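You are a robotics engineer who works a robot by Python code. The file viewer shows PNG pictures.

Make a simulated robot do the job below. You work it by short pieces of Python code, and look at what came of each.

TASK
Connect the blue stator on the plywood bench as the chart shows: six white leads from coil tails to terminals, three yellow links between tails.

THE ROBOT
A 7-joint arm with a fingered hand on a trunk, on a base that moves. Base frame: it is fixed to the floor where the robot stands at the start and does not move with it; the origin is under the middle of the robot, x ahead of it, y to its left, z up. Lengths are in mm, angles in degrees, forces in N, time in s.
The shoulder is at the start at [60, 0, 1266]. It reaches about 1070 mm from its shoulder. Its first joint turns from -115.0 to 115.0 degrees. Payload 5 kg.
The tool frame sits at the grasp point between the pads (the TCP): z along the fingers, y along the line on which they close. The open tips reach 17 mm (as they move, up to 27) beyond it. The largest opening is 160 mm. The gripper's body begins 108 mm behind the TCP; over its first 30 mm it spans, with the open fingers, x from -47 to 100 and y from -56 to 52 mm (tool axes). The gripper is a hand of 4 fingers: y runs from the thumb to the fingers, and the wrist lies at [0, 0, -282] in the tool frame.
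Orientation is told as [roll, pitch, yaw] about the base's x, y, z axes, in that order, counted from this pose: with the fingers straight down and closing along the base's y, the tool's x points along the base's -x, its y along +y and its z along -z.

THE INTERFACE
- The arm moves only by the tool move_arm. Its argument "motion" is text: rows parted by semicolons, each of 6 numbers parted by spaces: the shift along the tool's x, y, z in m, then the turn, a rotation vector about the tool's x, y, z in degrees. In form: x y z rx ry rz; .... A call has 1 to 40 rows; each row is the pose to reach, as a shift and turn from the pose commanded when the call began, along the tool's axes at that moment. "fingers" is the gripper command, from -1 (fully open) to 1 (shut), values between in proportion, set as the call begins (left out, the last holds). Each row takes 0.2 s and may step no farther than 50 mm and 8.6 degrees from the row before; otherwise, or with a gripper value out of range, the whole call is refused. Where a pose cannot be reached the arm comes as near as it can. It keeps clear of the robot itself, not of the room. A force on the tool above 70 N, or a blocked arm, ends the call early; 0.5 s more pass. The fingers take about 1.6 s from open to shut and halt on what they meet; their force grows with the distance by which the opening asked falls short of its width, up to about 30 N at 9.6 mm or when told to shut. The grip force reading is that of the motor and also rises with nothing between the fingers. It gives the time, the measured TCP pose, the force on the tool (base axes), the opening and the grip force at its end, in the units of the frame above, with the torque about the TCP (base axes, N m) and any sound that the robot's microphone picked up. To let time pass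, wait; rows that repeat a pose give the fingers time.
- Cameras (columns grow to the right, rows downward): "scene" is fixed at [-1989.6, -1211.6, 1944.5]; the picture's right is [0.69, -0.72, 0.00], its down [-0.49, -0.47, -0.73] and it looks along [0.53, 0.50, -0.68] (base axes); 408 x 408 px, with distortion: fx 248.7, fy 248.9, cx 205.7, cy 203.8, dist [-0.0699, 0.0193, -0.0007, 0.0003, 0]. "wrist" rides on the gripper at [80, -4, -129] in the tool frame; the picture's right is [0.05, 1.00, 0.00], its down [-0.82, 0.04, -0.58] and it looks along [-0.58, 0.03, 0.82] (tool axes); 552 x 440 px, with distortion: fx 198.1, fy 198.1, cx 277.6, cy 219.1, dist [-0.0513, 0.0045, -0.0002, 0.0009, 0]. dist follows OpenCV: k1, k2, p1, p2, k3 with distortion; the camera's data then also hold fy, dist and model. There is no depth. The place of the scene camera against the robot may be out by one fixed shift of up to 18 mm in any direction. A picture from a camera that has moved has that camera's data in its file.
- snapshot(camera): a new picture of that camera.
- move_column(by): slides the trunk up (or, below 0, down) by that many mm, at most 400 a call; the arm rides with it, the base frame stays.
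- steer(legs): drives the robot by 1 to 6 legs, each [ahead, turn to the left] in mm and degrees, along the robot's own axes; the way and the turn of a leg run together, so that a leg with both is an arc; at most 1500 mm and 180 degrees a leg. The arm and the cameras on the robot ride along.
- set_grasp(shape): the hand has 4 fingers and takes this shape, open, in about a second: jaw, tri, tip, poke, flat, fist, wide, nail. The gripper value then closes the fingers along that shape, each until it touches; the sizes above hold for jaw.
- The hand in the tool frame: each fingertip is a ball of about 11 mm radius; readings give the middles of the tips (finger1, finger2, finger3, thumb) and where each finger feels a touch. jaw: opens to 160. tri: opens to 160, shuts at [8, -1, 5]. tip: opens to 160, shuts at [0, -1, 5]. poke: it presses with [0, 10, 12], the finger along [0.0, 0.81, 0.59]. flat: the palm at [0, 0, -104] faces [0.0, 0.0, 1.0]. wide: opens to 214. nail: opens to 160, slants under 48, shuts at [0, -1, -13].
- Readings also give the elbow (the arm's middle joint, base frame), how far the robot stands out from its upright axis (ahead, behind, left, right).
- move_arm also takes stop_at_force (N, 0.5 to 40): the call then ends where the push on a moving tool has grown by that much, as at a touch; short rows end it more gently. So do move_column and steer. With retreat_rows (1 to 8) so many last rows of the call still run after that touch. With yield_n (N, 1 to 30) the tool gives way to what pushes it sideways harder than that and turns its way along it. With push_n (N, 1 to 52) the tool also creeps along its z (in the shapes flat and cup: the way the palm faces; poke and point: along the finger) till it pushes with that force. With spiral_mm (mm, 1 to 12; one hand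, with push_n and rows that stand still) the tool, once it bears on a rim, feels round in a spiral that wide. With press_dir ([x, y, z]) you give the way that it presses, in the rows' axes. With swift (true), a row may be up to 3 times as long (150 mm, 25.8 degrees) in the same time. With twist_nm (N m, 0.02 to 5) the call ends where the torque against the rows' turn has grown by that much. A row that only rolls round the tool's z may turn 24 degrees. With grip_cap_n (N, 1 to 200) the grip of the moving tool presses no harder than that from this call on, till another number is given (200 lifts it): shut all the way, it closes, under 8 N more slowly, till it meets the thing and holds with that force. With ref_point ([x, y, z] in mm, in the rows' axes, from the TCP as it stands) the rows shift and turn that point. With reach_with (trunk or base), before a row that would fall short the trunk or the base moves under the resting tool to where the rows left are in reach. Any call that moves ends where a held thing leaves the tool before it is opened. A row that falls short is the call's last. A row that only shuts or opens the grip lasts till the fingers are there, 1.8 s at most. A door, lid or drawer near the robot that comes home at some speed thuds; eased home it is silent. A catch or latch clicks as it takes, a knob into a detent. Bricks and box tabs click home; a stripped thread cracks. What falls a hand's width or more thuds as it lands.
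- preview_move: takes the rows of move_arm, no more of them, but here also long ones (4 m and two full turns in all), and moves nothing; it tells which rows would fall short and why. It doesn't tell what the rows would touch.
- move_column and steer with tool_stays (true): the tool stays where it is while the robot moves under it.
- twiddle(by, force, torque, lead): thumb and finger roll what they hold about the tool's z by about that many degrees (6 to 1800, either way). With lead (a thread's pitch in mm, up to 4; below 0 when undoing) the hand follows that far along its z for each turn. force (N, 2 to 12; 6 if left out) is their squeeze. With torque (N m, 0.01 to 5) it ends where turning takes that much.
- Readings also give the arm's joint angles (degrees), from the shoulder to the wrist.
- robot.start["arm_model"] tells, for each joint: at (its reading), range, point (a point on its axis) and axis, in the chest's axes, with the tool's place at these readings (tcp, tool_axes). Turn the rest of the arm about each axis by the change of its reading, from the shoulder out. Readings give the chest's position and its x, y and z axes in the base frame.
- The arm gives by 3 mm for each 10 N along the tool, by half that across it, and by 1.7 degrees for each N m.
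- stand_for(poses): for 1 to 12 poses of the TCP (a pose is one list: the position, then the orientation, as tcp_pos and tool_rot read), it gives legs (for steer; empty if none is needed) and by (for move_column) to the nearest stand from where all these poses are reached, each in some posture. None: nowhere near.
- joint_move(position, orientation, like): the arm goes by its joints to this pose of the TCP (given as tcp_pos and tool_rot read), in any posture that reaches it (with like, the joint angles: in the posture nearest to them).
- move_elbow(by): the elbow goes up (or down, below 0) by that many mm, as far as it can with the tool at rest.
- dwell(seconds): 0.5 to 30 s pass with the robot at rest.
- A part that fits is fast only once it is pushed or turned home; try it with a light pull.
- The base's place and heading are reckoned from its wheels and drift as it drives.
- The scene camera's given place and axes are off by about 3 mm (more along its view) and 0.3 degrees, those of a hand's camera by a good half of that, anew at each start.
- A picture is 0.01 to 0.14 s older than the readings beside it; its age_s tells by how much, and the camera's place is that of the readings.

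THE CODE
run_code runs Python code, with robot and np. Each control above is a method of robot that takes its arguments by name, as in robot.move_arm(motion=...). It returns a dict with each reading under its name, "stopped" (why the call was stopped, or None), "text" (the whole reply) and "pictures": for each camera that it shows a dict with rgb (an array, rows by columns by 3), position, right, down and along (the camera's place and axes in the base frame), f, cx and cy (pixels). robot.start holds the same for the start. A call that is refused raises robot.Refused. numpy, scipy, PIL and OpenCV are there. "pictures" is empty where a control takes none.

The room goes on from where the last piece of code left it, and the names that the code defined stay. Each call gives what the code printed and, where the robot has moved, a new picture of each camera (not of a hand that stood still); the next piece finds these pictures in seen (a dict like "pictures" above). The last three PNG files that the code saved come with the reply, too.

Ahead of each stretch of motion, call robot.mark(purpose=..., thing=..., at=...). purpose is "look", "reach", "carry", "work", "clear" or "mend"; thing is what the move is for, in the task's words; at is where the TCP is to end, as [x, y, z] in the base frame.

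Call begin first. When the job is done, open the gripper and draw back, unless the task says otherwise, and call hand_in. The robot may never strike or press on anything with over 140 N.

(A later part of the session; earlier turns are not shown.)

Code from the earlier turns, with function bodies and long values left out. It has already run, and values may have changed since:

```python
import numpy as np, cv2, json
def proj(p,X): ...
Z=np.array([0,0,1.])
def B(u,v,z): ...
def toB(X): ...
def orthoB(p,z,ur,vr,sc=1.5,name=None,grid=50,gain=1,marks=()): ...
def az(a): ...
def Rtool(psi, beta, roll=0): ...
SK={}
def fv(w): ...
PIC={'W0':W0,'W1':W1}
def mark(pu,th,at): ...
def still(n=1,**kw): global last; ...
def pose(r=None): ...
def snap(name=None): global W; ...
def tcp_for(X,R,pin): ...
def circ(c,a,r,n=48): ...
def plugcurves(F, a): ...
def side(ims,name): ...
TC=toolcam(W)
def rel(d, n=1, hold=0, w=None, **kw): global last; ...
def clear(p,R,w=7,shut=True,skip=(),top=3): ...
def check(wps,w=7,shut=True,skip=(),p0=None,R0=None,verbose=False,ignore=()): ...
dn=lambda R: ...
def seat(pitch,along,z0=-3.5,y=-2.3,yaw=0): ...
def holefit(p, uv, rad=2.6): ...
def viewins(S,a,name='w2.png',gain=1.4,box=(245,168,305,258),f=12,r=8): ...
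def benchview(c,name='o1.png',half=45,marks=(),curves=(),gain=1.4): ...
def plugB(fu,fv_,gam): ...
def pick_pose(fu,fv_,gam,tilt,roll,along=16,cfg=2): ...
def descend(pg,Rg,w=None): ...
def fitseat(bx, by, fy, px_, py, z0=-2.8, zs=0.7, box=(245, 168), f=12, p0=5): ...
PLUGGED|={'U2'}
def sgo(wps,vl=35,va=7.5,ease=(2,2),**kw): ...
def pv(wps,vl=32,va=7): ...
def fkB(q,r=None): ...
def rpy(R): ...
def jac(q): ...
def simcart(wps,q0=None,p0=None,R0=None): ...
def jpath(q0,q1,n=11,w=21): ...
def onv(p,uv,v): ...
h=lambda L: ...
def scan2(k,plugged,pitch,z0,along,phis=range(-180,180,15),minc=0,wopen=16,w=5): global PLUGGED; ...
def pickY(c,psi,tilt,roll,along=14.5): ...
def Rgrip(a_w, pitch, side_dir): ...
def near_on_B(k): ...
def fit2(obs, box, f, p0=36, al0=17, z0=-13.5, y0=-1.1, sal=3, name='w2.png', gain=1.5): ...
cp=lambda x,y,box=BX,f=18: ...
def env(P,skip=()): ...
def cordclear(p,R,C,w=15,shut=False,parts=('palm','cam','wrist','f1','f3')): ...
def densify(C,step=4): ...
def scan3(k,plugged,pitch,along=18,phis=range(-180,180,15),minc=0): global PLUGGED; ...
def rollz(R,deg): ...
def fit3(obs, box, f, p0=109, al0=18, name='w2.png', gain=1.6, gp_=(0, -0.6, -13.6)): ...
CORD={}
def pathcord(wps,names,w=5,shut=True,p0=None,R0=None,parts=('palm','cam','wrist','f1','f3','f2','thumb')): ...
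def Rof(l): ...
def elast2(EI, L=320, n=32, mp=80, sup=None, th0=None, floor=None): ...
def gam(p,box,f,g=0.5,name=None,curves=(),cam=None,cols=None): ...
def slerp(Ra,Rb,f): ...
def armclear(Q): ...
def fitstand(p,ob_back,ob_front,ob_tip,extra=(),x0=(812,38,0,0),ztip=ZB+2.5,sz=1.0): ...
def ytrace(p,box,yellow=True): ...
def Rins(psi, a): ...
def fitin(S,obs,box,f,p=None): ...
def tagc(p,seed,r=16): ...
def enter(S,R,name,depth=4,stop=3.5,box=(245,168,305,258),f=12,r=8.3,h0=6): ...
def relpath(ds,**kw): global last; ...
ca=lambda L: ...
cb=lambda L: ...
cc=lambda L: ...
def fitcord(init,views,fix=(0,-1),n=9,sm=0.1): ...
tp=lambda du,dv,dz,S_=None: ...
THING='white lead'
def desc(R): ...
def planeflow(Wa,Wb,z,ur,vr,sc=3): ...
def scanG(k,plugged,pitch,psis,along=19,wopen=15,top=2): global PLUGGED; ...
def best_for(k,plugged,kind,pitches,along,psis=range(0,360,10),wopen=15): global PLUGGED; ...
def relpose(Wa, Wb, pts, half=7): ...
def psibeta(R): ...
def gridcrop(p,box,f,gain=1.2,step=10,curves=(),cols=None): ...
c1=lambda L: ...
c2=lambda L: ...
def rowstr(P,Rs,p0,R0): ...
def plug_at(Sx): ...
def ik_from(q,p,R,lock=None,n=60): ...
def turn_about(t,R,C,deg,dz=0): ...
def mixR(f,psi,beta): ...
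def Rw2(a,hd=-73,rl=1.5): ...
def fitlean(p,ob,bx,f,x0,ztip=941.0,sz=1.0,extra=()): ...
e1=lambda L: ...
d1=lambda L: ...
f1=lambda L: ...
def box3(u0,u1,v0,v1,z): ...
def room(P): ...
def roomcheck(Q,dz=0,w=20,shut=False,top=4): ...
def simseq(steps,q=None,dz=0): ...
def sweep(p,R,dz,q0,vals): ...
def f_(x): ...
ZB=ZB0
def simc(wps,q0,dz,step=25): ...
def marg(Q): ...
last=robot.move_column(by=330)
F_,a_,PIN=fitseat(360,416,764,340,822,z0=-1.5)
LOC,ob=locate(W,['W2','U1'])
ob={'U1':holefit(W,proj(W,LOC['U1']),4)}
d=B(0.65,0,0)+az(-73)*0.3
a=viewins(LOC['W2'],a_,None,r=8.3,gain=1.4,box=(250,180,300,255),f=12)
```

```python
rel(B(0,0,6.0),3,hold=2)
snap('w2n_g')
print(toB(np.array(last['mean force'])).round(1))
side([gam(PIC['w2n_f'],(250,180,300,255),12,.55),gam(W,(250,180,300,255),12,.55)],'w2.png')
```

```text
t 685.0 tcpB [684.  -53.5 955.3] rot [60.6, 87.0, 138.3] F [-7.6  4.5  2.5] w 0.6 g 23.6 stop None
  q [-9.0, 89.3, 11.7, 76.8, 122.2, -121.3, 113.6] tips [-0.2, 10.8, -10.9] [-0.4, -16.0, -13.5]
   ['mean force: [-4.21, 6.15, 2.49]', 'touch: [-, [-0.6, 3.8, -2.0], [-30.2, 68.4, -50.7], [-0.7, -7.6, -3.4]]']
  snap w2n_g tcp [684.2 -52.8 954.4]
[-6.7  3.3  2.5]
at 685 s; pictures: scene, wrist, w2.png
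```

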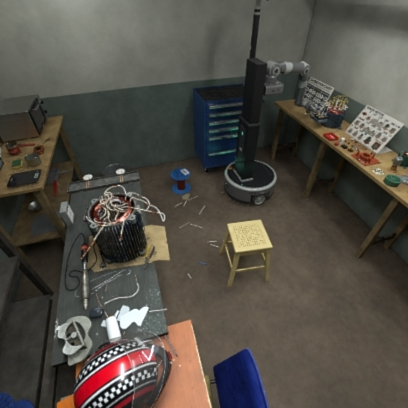

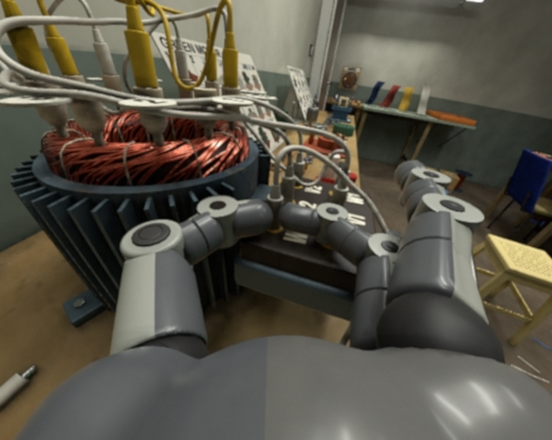

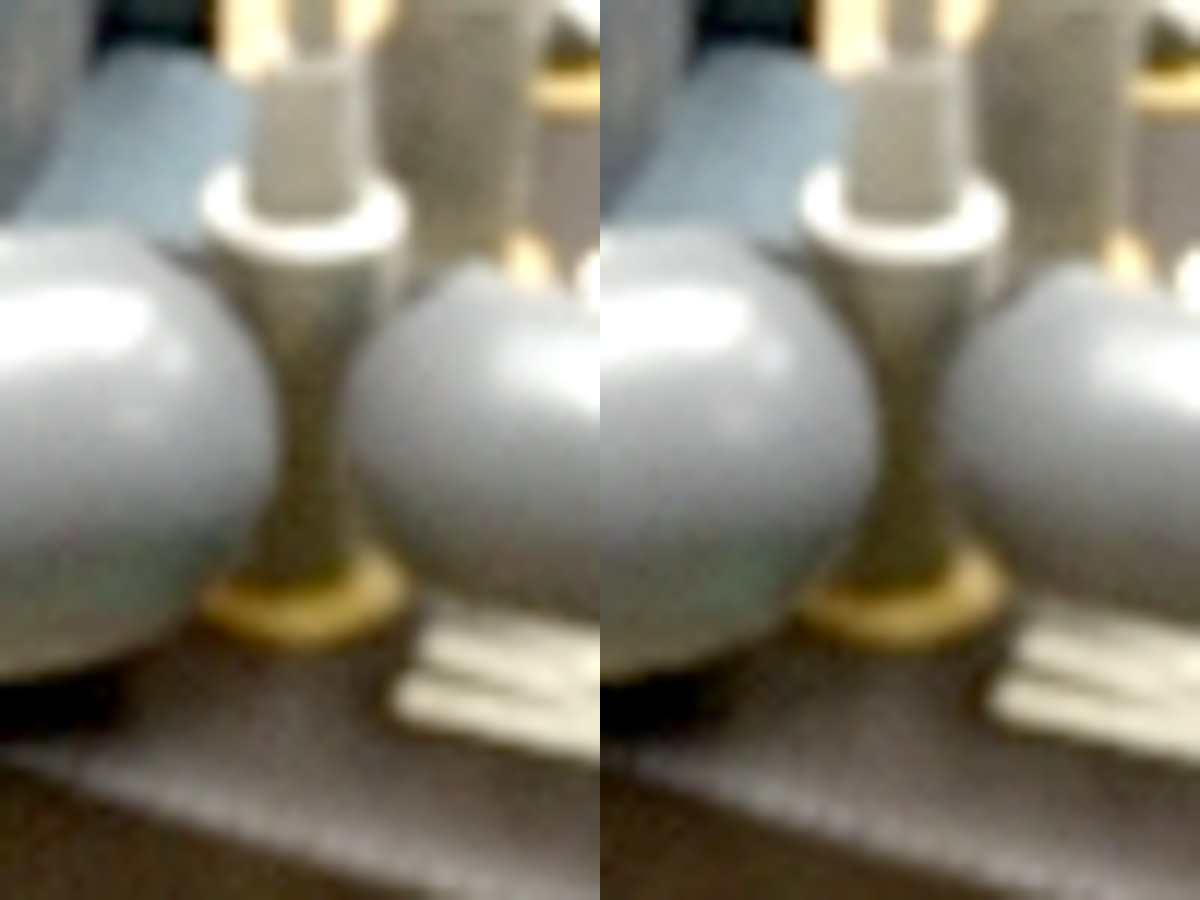

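```python
rel(B(0,0,2.5),1,hold=2)
snap('w2n_h')
print(toB(np.array(last['mean force'])).round(1))
side([gam(PIC['w2n_f'],(250,180,300,255),12,.55),gam(W,(250,180,300,255),12,.55)],'w2.png')
```

```text
t 685.7 tcpB [683.8 -53.5 955.7] rot [57.0, 87.2, 134.7] F [-6.   3.6 -5.9] w 0.5 g 23.7 stop None
  q [-9.1, 89.1, 11.5, 77.1, 122.3, -121.1, 114.0] tips [-0.2, 10.8, -10.9] [-0.4, -16.0, -13.5]
   ['mean force: [-3.58, 5.92, -5.8]', 'touch: [-, [1.2, 3.6, -2.6], [-30.5, 68.2, -50.9], [-1.6, -7.0, -2.5]]']
  snap w2n_h tcp [684.4 -53.4 954.1]
[-6.   3.4 -5.8]
at 686 s; pictures: scene, wrist, w2.png
```

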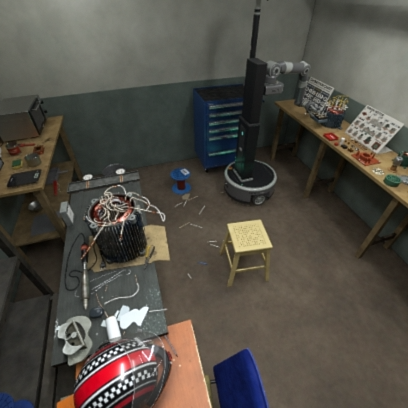

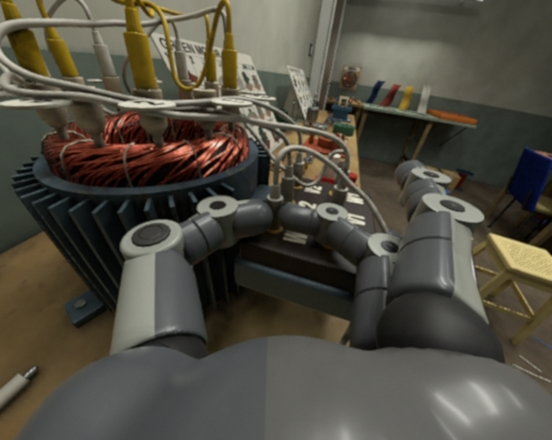

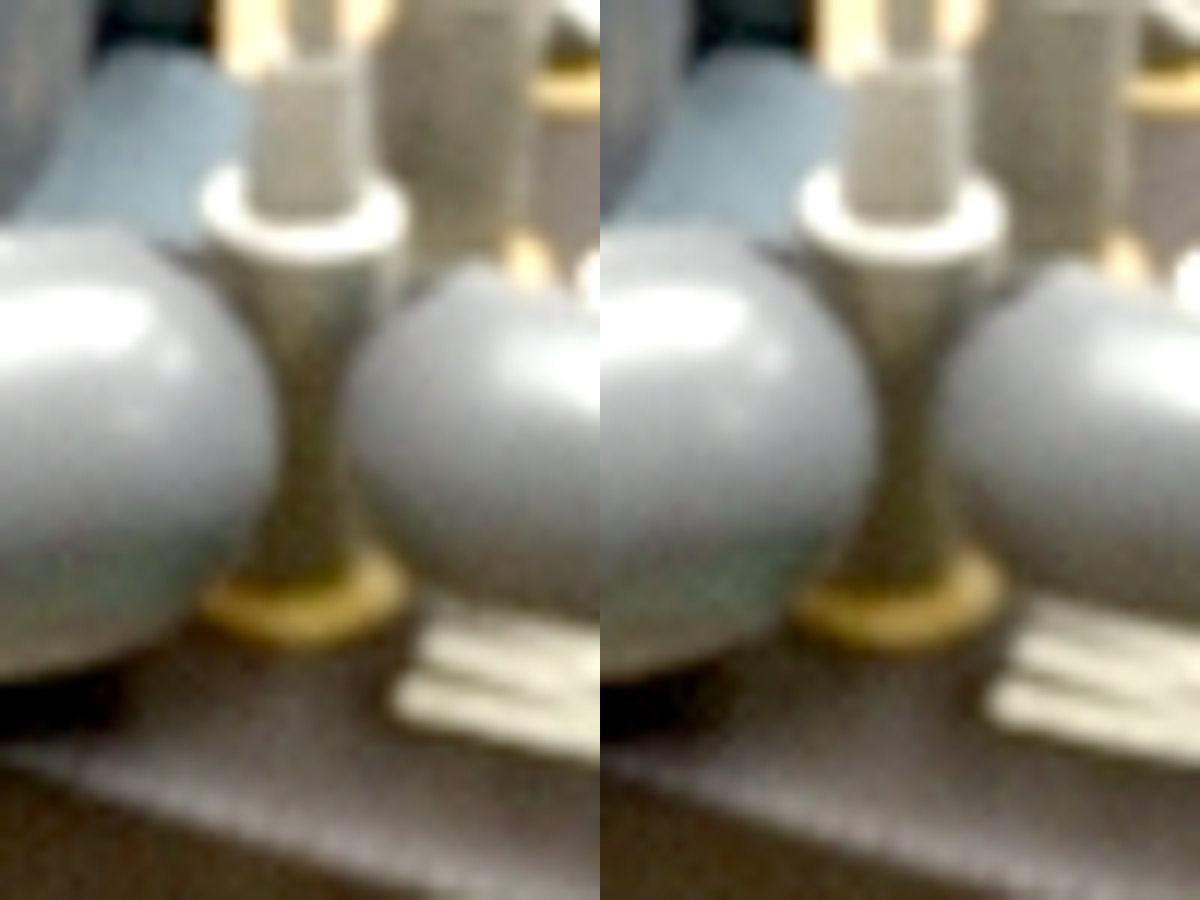

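```python
PLUGGED.add('W2')
t,R=pose();b=-az(-73)
mark('clear',THING,t+b*55+[0,0,14])
relpath([B(-0.6,0,-1.7)+b*.8,B(-0.6,0,-1.7)+b*.8,B(-0.6,0,-1.5)+b*1.5,b*5+B(-0.8,0,0),b*12+B(-1,0,2),b*24+B(-1,0,6),b*40+B(-1,0,11),b*55+B(-1,0,14)],fingers=fv(11),stop_at_force=14)
snap('w2n_i')
print(last.get('touch'),last['fingertips'])
gam(W,(200,130,400,350),5,.7,'o1.png')
```

```text
t 689.1 tcpB [672.1  -3.5 971.1] rot [61.3, 87.9, 139.2] F [ 0.6 -0.4  1.3] w 10.9 g 0.1 stop None
  q [-14.7, 87.8, 11.6, 77.7, 129.7, -124.3, 116.5] tips [0.3, 16.2, -10.9] [-0.1, -17.0, -13.9]
   []
  snap w2n_i tcp [670.7  -2.8 971.4]
None [[30.3, 124.6, -14.9], [0.3, 16.2, -10.9], [-29.8, 125.0, -14.6], [-0.1, -17.0, -13.9]]
at 689 s; pictures: scene, wrist, o1.png
```

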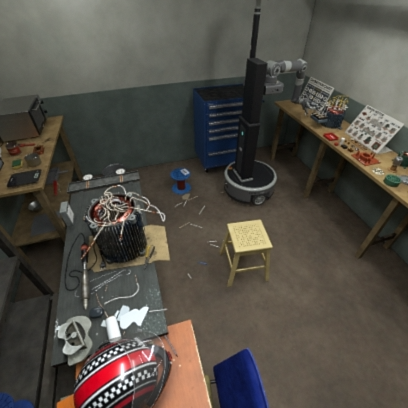

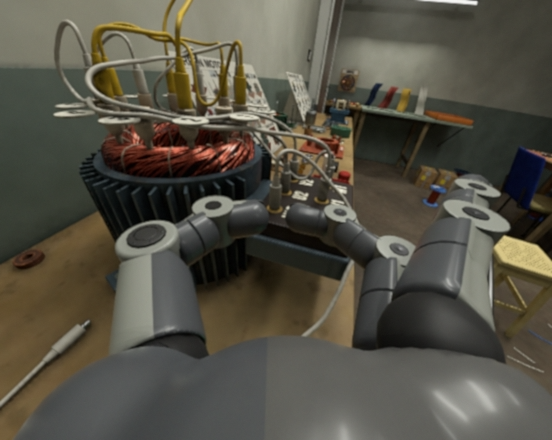

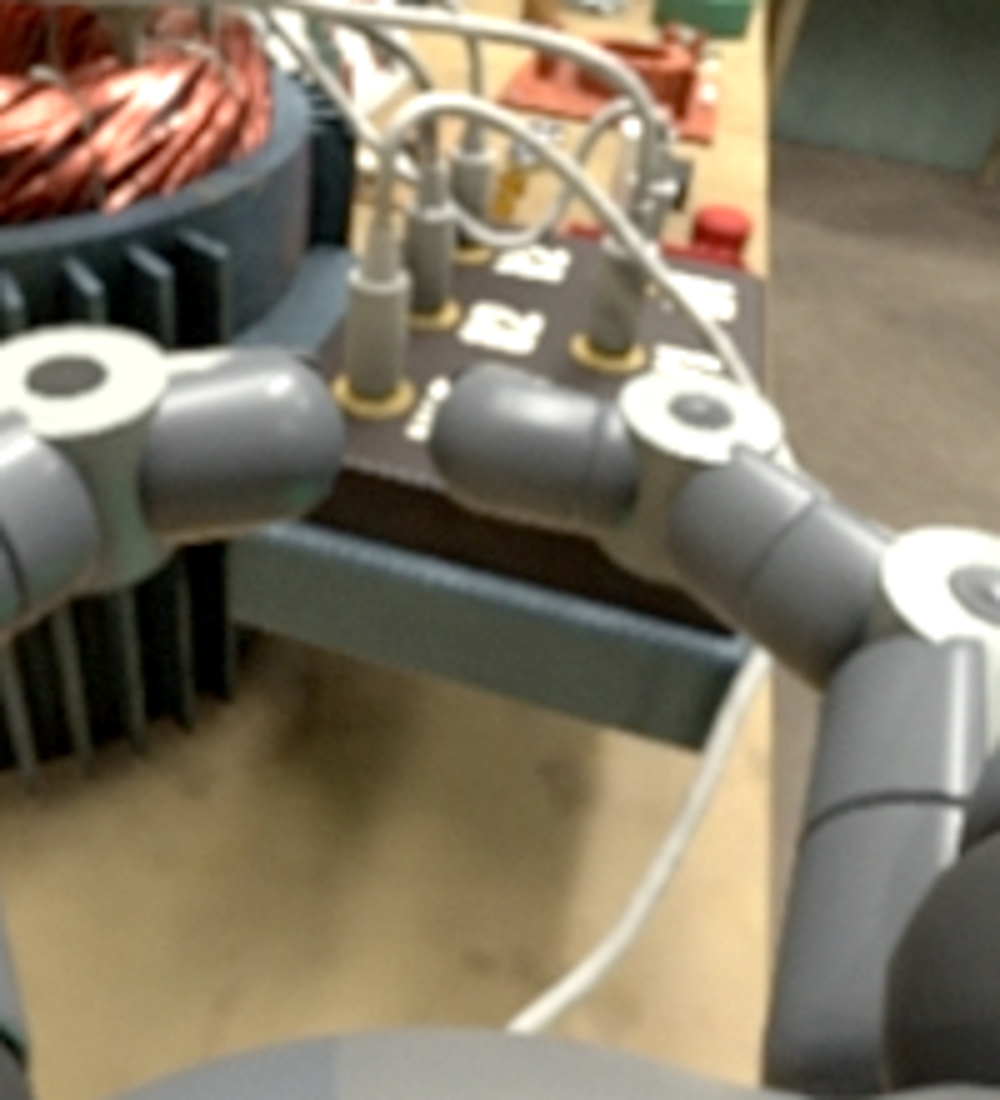

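```python
t,R=pose()
R1=Rtool(-105,0,6)
wp=[(B(672,70,965),slerp(R,R1,.35)),(B(680,135,915),R1)]
check(wp,w=18,shut=False)
print(simseq([wp]))
mark('reach',THING,wp[-1][0])
sgo(wp,vl=30,va=7,w=18)
snap('t3_h0')
benchview((690,110),'o1.png',half=45)
orthoB(W,ZB+5.7,(560,900),(-40,360),2.5,'o2.png',grid=20,gain=1.3)
```

```text
n 32 wrist dist 632 656 min at 29 [(30.8, 'f3', 'board', 0), (31.5, 'f3', 'box', 0), (47.9, 'thumb', 'stator', 0), (54.5, 'f2', 'plugW2', 0), (63.1, 'thumb', 'tags', 0)]
  q [ 29.  83.  57.  84. 129. -72.  82.] elbow [ 461. -109. 1392.] n 39
[(20, 'f1', 'box', 0), (40, 'thumb', 'stator', 0), (94, 'thumb', 'benchtop', 38), (175, 'thumb', 'chart', 38), (250, 'fore', 'legL', 0)]
t 692.7 tcpB [680.3 134.4 915.7] rot [6.2, -0.1, 45.2] F [ 0.3 -0.3  0.8] w 15.6 g 0.0 stop None
  q [29.4, 83.0, 58.0, 83.8, 128.5, -72.9, 82.6] tips [-0.1, 18.9, -11.8] [0.1, -20.8, -13.6]
  rows 16 err [ 0.3 -0.6  0.7] [ 0.21  0.07 -0.3 ]
   ["joints allow a turn about the tool's z of: [110.0, -230.0]"]
  snap t3_h0 tcp [681.1 134.7 916.1]
at 693 s; pictures: scene, wrist, o1.png, o2.png
```

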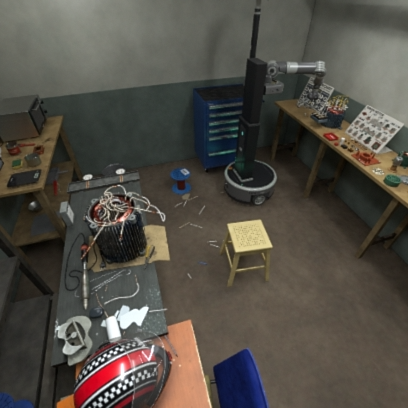

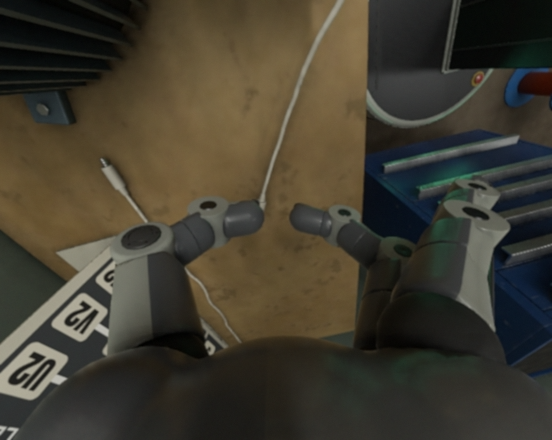

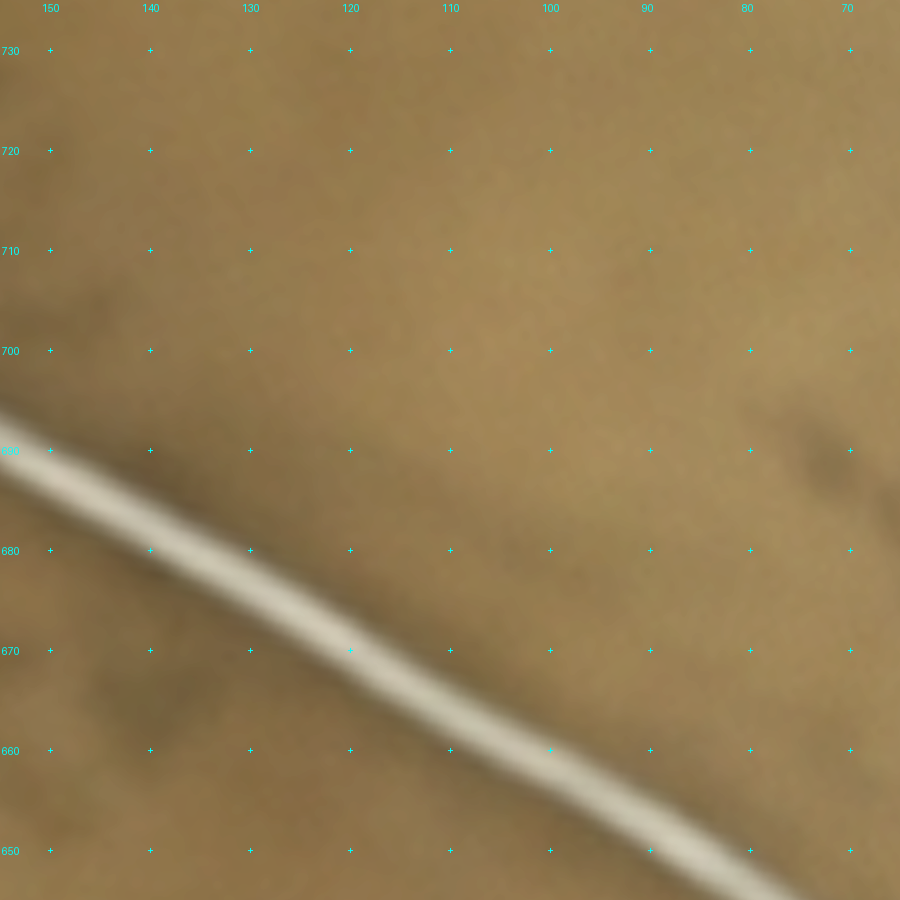

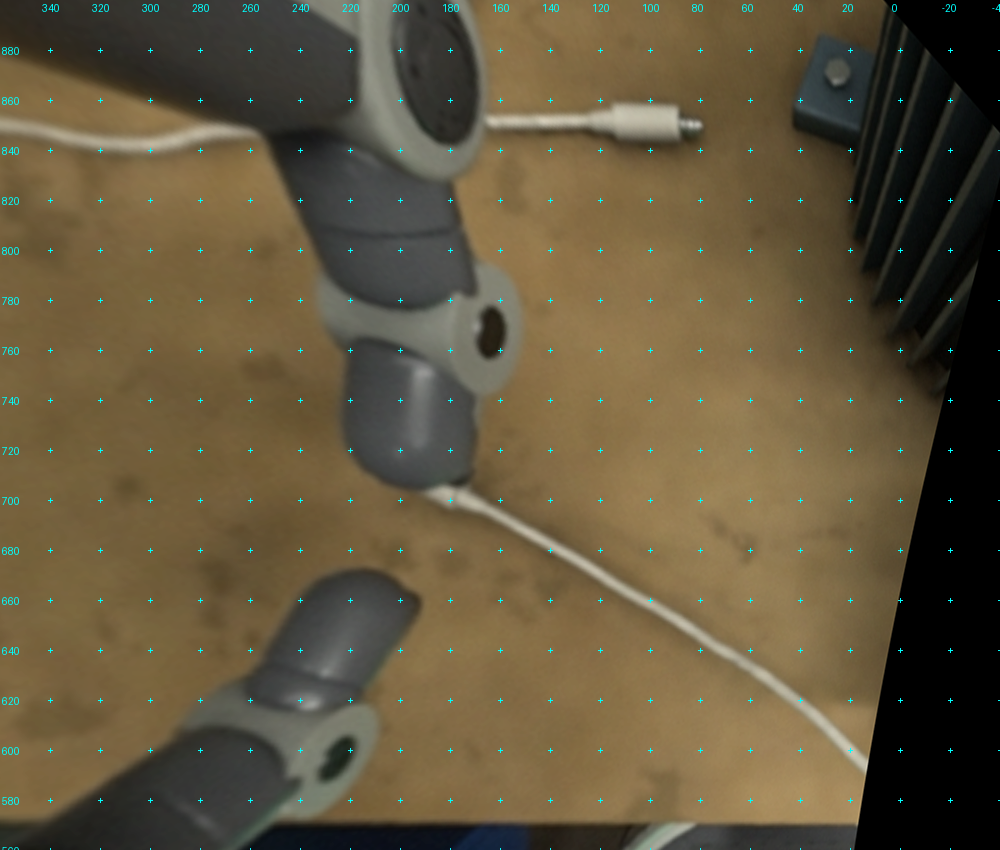

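```python
CORD.pop('CW',None)
for pitch in (0,8,15):
  for al in (14,17):
    F1,a1=seat(pitch,al,-1.5,-2.4)
    o=[]
    for hd in (-65,-72,-80,-88,-95,-105):
        Rv=Rins(hd,a1);p=tcp_for(SK['3'],Rv,F1);c=clear(p,Rv,w=2,top=1,skip=('3',))
        o.append((hd,)+c[0])
    print(pitch,al,o)
side([gam(PIC['w2n_b'],(0,20,260,240),4,.8),gam(PIC['w2n_a'],(80,20,300,240),4,.8)],'o1.png')
```

```text
0 14 [(-65, -3.7, 'f3', 'tags'), (-72, -1.1, 'f3', 'tags'), (-80, 4.8, 'f2', 'tails'), (-88, 1.4, 'thumb', 'plug4'), (-95, -3.1, 'thumb', 'plug4'), (-105, -9.6, 'thumb', 'plug4')]
0 17 [(-65, -6.7, 'f3', 'tags'), (-72, -3.1, 'f3', 'tags'), (-80, 6.4, 'thumb', 'plug4'), (-88, 1.4, 'thumb', 'plug4'), (-95, -3.1, 'thumb', 'plug4'), (-105, -9.6, 'thumb', 'plug4')]
8 14 [(-65, -3.2, 'f3', 'tags'), (-72, 1.3, 'f3', 'tags'), (-80, 6.1, 'f2', 'tails'), (-88, 1.2, 'thumb', 'plug4'), (-95, -3.3, 'thumb', 'plug4'), (-105, -9.7, 'thumb', 'plug4')]
8 17 [(-65, -6.1, 'f3', 'tags'), (-72, -0.3, 'f3', 'tags'), (-80, 6.3, 'thumb', 'plug4'), (-88, 1.2, 'thumb', 'plug4'), (-95, -3.3, 'thumb', 'plug4'), (-105, -9.7, 'thumb', 'plug4')]
15 14 [(-65, -2.7, 'f3', 'tags'), (-72, 3.7, 'f3', 'tags'), (-80, 5.8, 'thumb', 'plug4'), (-88, 0.7, 'thumb', 'plug4'), (-95, -3.8, 'thumb', 'plug4'), (-105, -10.2, 'thumb', 'plug4')]
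15 17 [(-65, -5.2, 'f3', 'tags'), (-72, 2.4, 'f3', 'tags'), (-80, 5.8, 'thumb', 'plug4'), (-88, 0.7, 'thumb', 'plug4'), (-95, -3.8, 'thumb', 'plug4'), (-105, -10.2, 'thumb', 'plug4')]
at 693 s; pictures: o1.png
```

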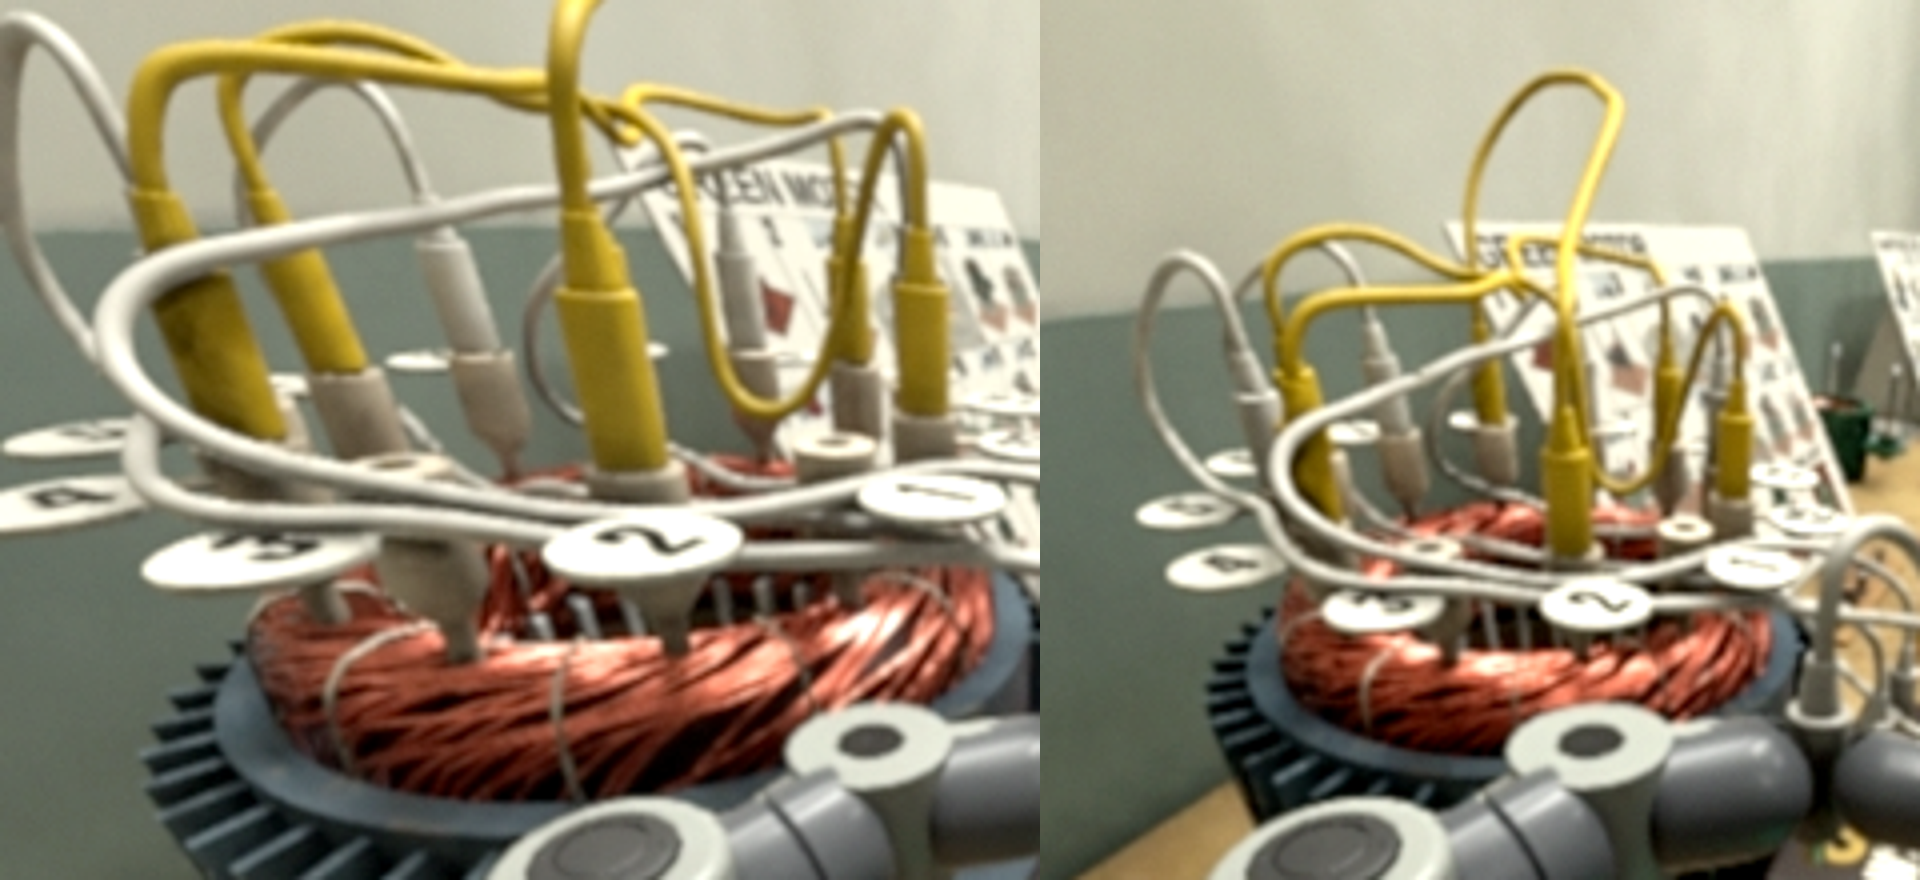

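```python
pg,Rg=pick_pose(715,202,63,8,10,15.5,cfg=2)
mark('reach',THING,pg)
sgo([(pg+[0,0,36],Rg)],vl=24,va=5,w=18,ease=(1,2))
snap('t3_h')
benchview((708,188),'o1.png',marks=[(715,202)],curves=plugB(715,202,63))
```

```text
t 694.1 tcpB [706.2 189.3 858.4] rot [10.0, -7.7, 32.2] F [ 0.2  0.9 -0.7] w 15.7 g 0.1 stop None
  q [26.0, 92.1, 59.1, 73.3, 129.3, -65.4, 84.7] tips [-0.1, 18.9, -11.8] [0.1, -20.8, -13.6]
  rows 5 err [-0.1 -0.2 -0.2] [-0.18  0.1   0.08]
   ["joints allow a turn about the tool's z of: [110.0, -180.0]"]
  snap t3_h tcp [706.7 189.  858.1]
at 694 s; pictures: scene, wrist, o1.png
```

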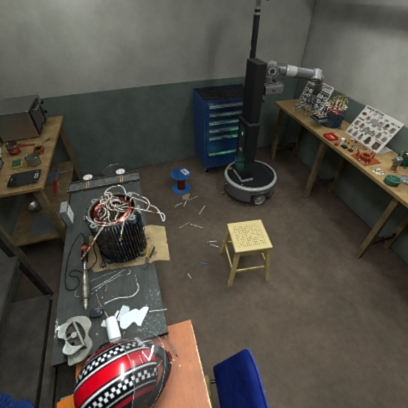

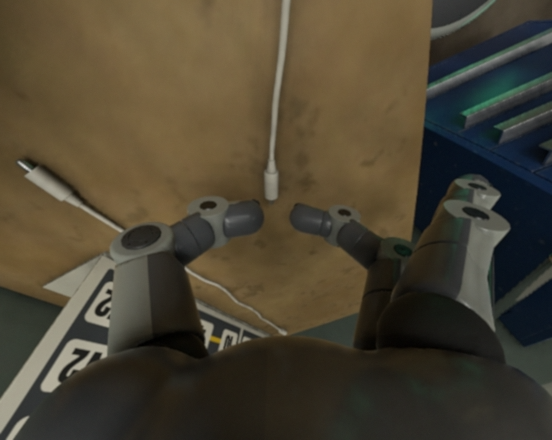

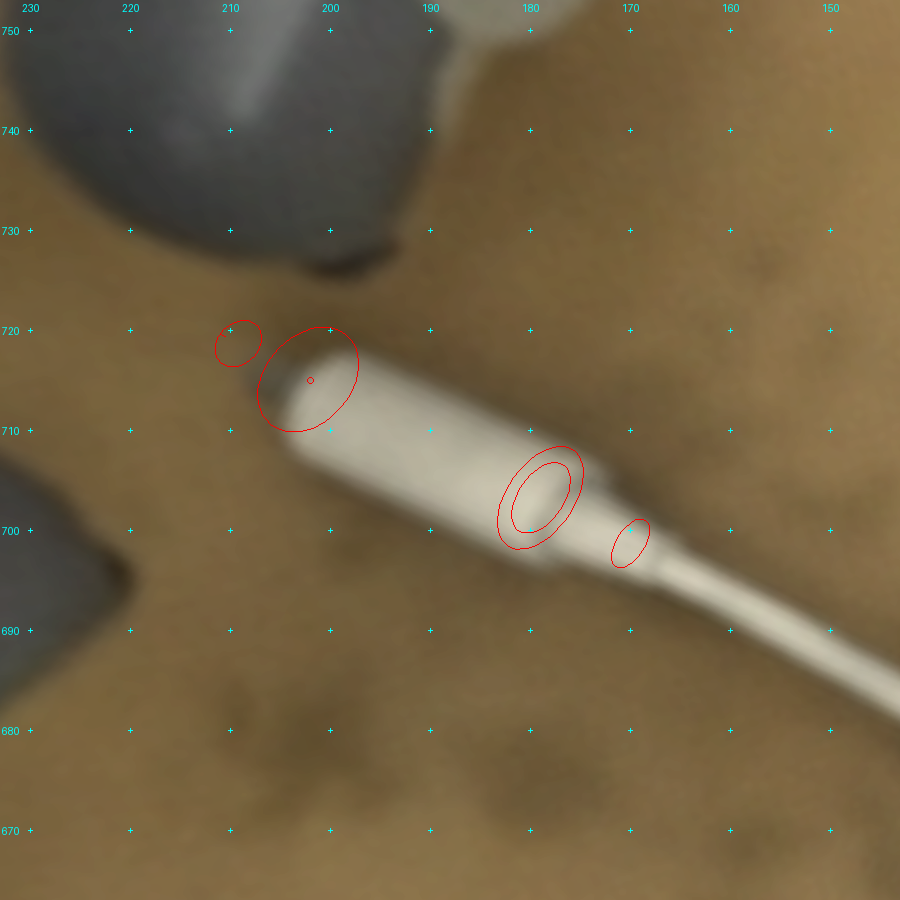

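```python
fu,fv_,ga=712.2,199.0,64.5
benchview((708,188),'o2.png',half=30,curves=plugB(fu,fv_,ga))
pg,Rg=pick_pose(fu,fv_,ga,8,10,15.5,cfg=2)
mark('reach',THING,pg)
descend(pg,Rg)
snap('t3_d')
gam(W,(245,168,315,238),12,0.7,'o1.png')
```

```text
["joints allow a turn about the tool's z of: [110.0, -160.0]"]
t 696.4 tcpB [704.8 189.4 822.4] rot [10.1, -7.7, 33.6] F [-0.1  0.3  2. ] w 17.5 g 0.1 stop stopped in row 4: the force on the tool changed by as much as was asked; the commanded pose now lies on the row's line, as far along as the tool got
  q [24.6, 95.6, 58.0, 69.5, 128.2, -64.1, 81.2] tips [-0.1, 18.9, -11.8] [0.1, -20.8, -13.6]
  rows 4 err [0.9 3.2 5.8] [-0.1   0.15 -0.  ]
   ['touch: [-, -, -, [6.1, -23.5, -2.4]]', "joints allow a turn about the tool's z of: [110.0, -160.0]", "stopped in row 4: the force on the tool changed by as much as was asked; the commanded pose now lies on the row's line, as far along as the tool got"]
  expected z 822.6 torque [-0.07, -0.03, 0.0] [[30.3, 124.6, -14.9], [-0.1, 18.9, -11.8], [-29.8, 125.0, -14.6], [0.1, -20.8, -13.6]]
  snap t3_d tcp [704.2 188.1 822.2]
at 696 s; pictures: scene, wrist, o2.png, o1.png
```

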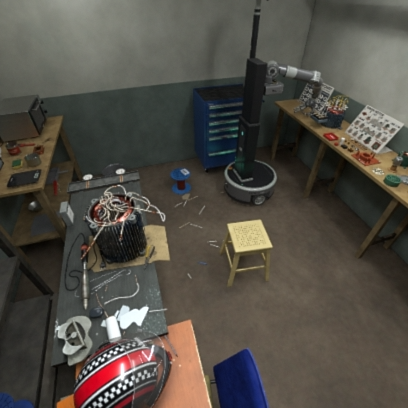

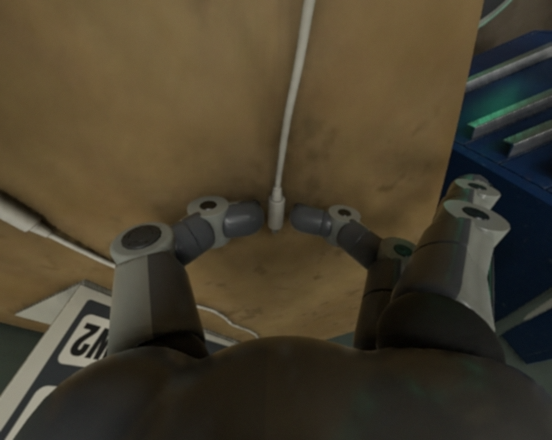

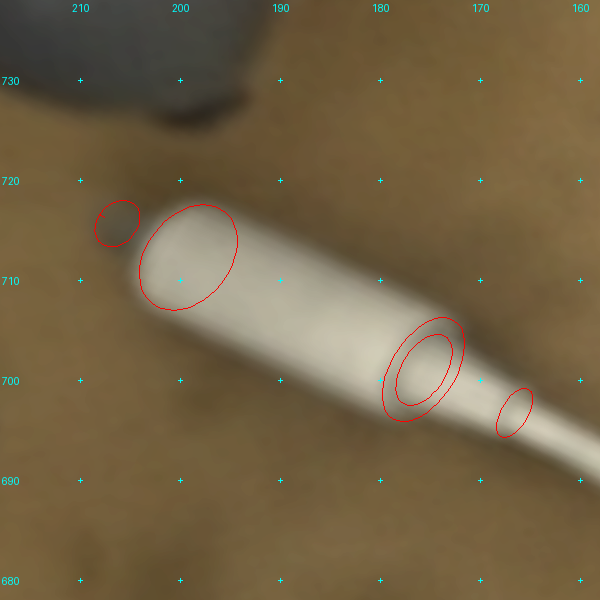

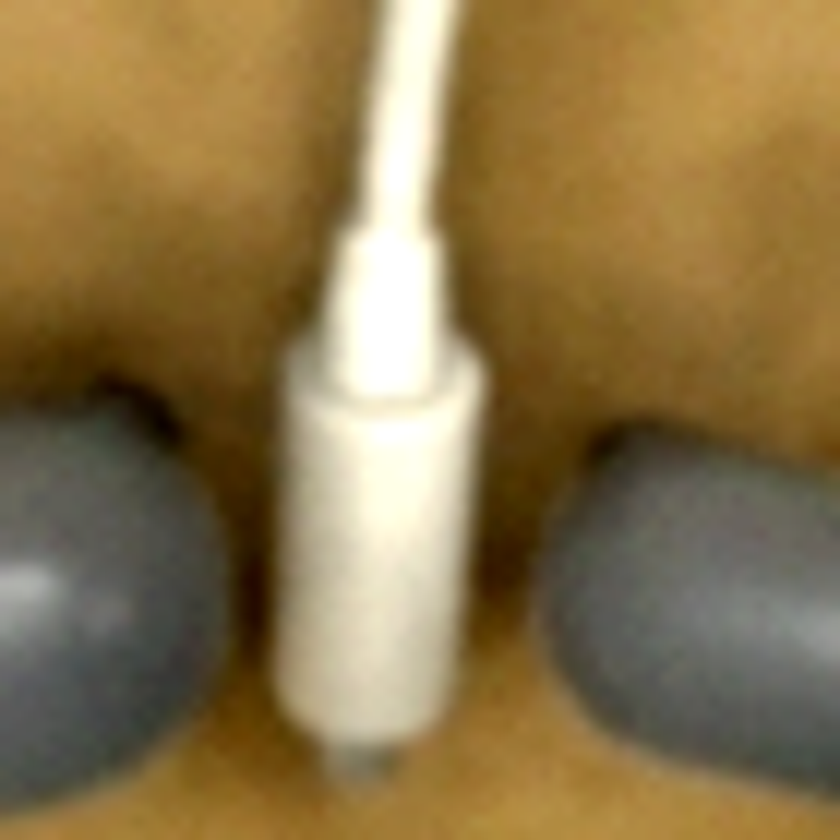

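```python
still(3,fingers=1,push_n=4,press_dir=dn(Rg),grip_cap_n=7)
print(last['fingertips'])
if last['width']>3.4:
    mark('carry',THING,pose()[0]+[0,0,40])
    rel(B(0,-4,40),5,fingers=1,grip_cap_n=9)
snap('t3_l')
gam(W,(245,168,315,238),12,0.7,'o1.png')
```

```text
t 698.6 tcpB [703.8 187.9 821.9] rot [10.1, -7.7, 33.6] F [ 0.  -0.2  4.4] w 4.0 g 7.4 stop None
  q [24.7, 95.7, 57.9, 69.6, 128.1, -63.9, 81.1] tips [-0.2, 11.6, -12.5] [-0.9, -15.6, -14.1]
   ['touch: [-, [-2.8, 4.2, -5.2], -, [-2.0, -9.0, -4.7]]']
[[30.2, 98.2, 2.3], [-0.2, 11.6, -12.5], [-29.8, 96.8, 4.2], [-0.9, -15.6, -14.1]]
t 700.1 tcpB [704.9 184.1 861.3] rot [10.1, -7.7, 33.6] F [-0.8 -0.4  0. ] w 3.3 g 8.3 stop None
  q [26.2, 91.3, 58.5, 73.7, 130.5, -65.4, 82.9] tips [-0.2, 11.6, -12.5] [-0.9, -15.6, -14.1]
   ['touch: [-, [-3.5, 3.8, -4.2], -, [-3.3, -7.5, -5.5]]']
  snap t3_l tcp [705.3 185.4 860.6]
at 700 s; pictures: scene, wrist, o1.png
```

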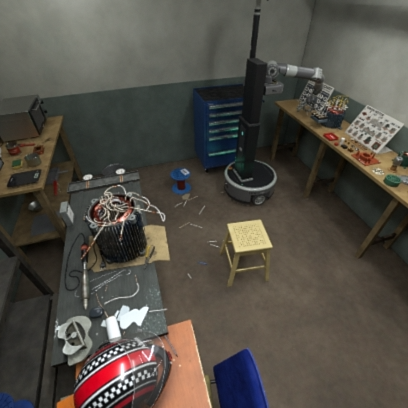

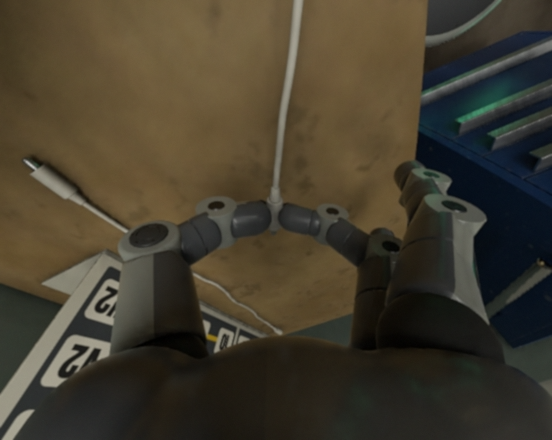

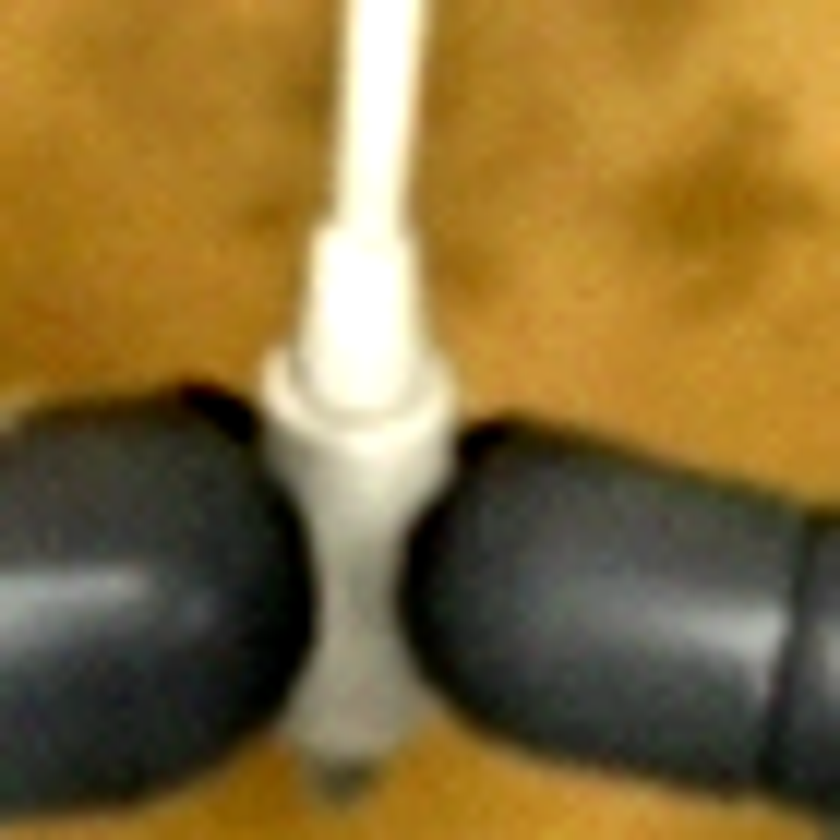

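```python
F_,a_,PIN=fitseat(361,440,760,340,804,z0=-2.2)
t,R=pose()
Rv=Rins(-80,a_)
p3=tcp_for(B(802.3,-22.2,1025),Rv,PIN)
wp=[(B(695,150,960),slerp(R,Rv,.35)),(B(720,95,1060),slerp(R,Rv,.8)),(p3+B(-20,48,34),Rv)]
check(wp+[(p3+B(0,0,15),Rv)],w=3,skip=('3',))
Q=simc(wp+[(p3,Rv)],last['joint angles'],0);print(marg(Q),Q[-1].round())
print(pv(wp+[(p3,Rv)]))
mark('carry',THING,wp[-1][0])
sgo(wp,vl=24,va=5,ease=(1,3))
snap('t3_a')
print(last.get('touch'))
gam(W,(245,168,315,238),12,0.7,'o1.png',curves=plugcurves(F_,a_),cam=TC)
gam(W,(170,100,400,330),5,0.8,'o2.png',curves=[circ(SK['3']-[0,0,2.5],Z,8.3)])
```

```text
seat pitch,along,z0,y,yaw [ 7.1 16.1 -2.3 -2.7 -0.1] res [ 0.   0.3 -1.   0.   0.7]
n 38 wrist dist 665 727 min at 5 [(7.4, 'thumb', 'plug4', 37), (12.7, 'f2', 'plug2', 37), (13.9, 'f3', 'tags', 37), (29.7, 'thumb', 'tails', 37), (39.2, 'thumb', 'plug5', 37)]
(np.float64(20.796825538824834), (np.int64(13), np.int64(4))) [  -6.   87.   24.   53.  122. -126.   93.]
(19, 'every row is in reach')
t 705.1 tcpB [ 779.5   20.7 1083.7] rot [-1.7, 82.6, 68.9] F [ 0.4 -0.2  0.1] w 3.1 g 8.9 stop None
  q [-9.2, 81.7, 22.6, 59.9, 130.4, -130.4, 98.5] tips [-0.2, 11.6, -12.5] [-0.9, -15.6, -14.1]
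  rows 23 err [-0.5 -2.4 -1.2] [ 0.16 -0.4   0.09]
   ['touch: [-, [-1.3, 3.6, -2.6], -, [-1.7, -7.8, -3.7]]', "joints allow a turn about the tool's z of: [100.0, -290.0]"]
  snap t3_a tcp [ 779.6   21.6 1082.8]
[None, [-1.3, 3.6, -2.6], None, [-1.7, -7.8, -3.7]]
at 705 s; pictures: scene, wrist, o1.png, o2.png
```

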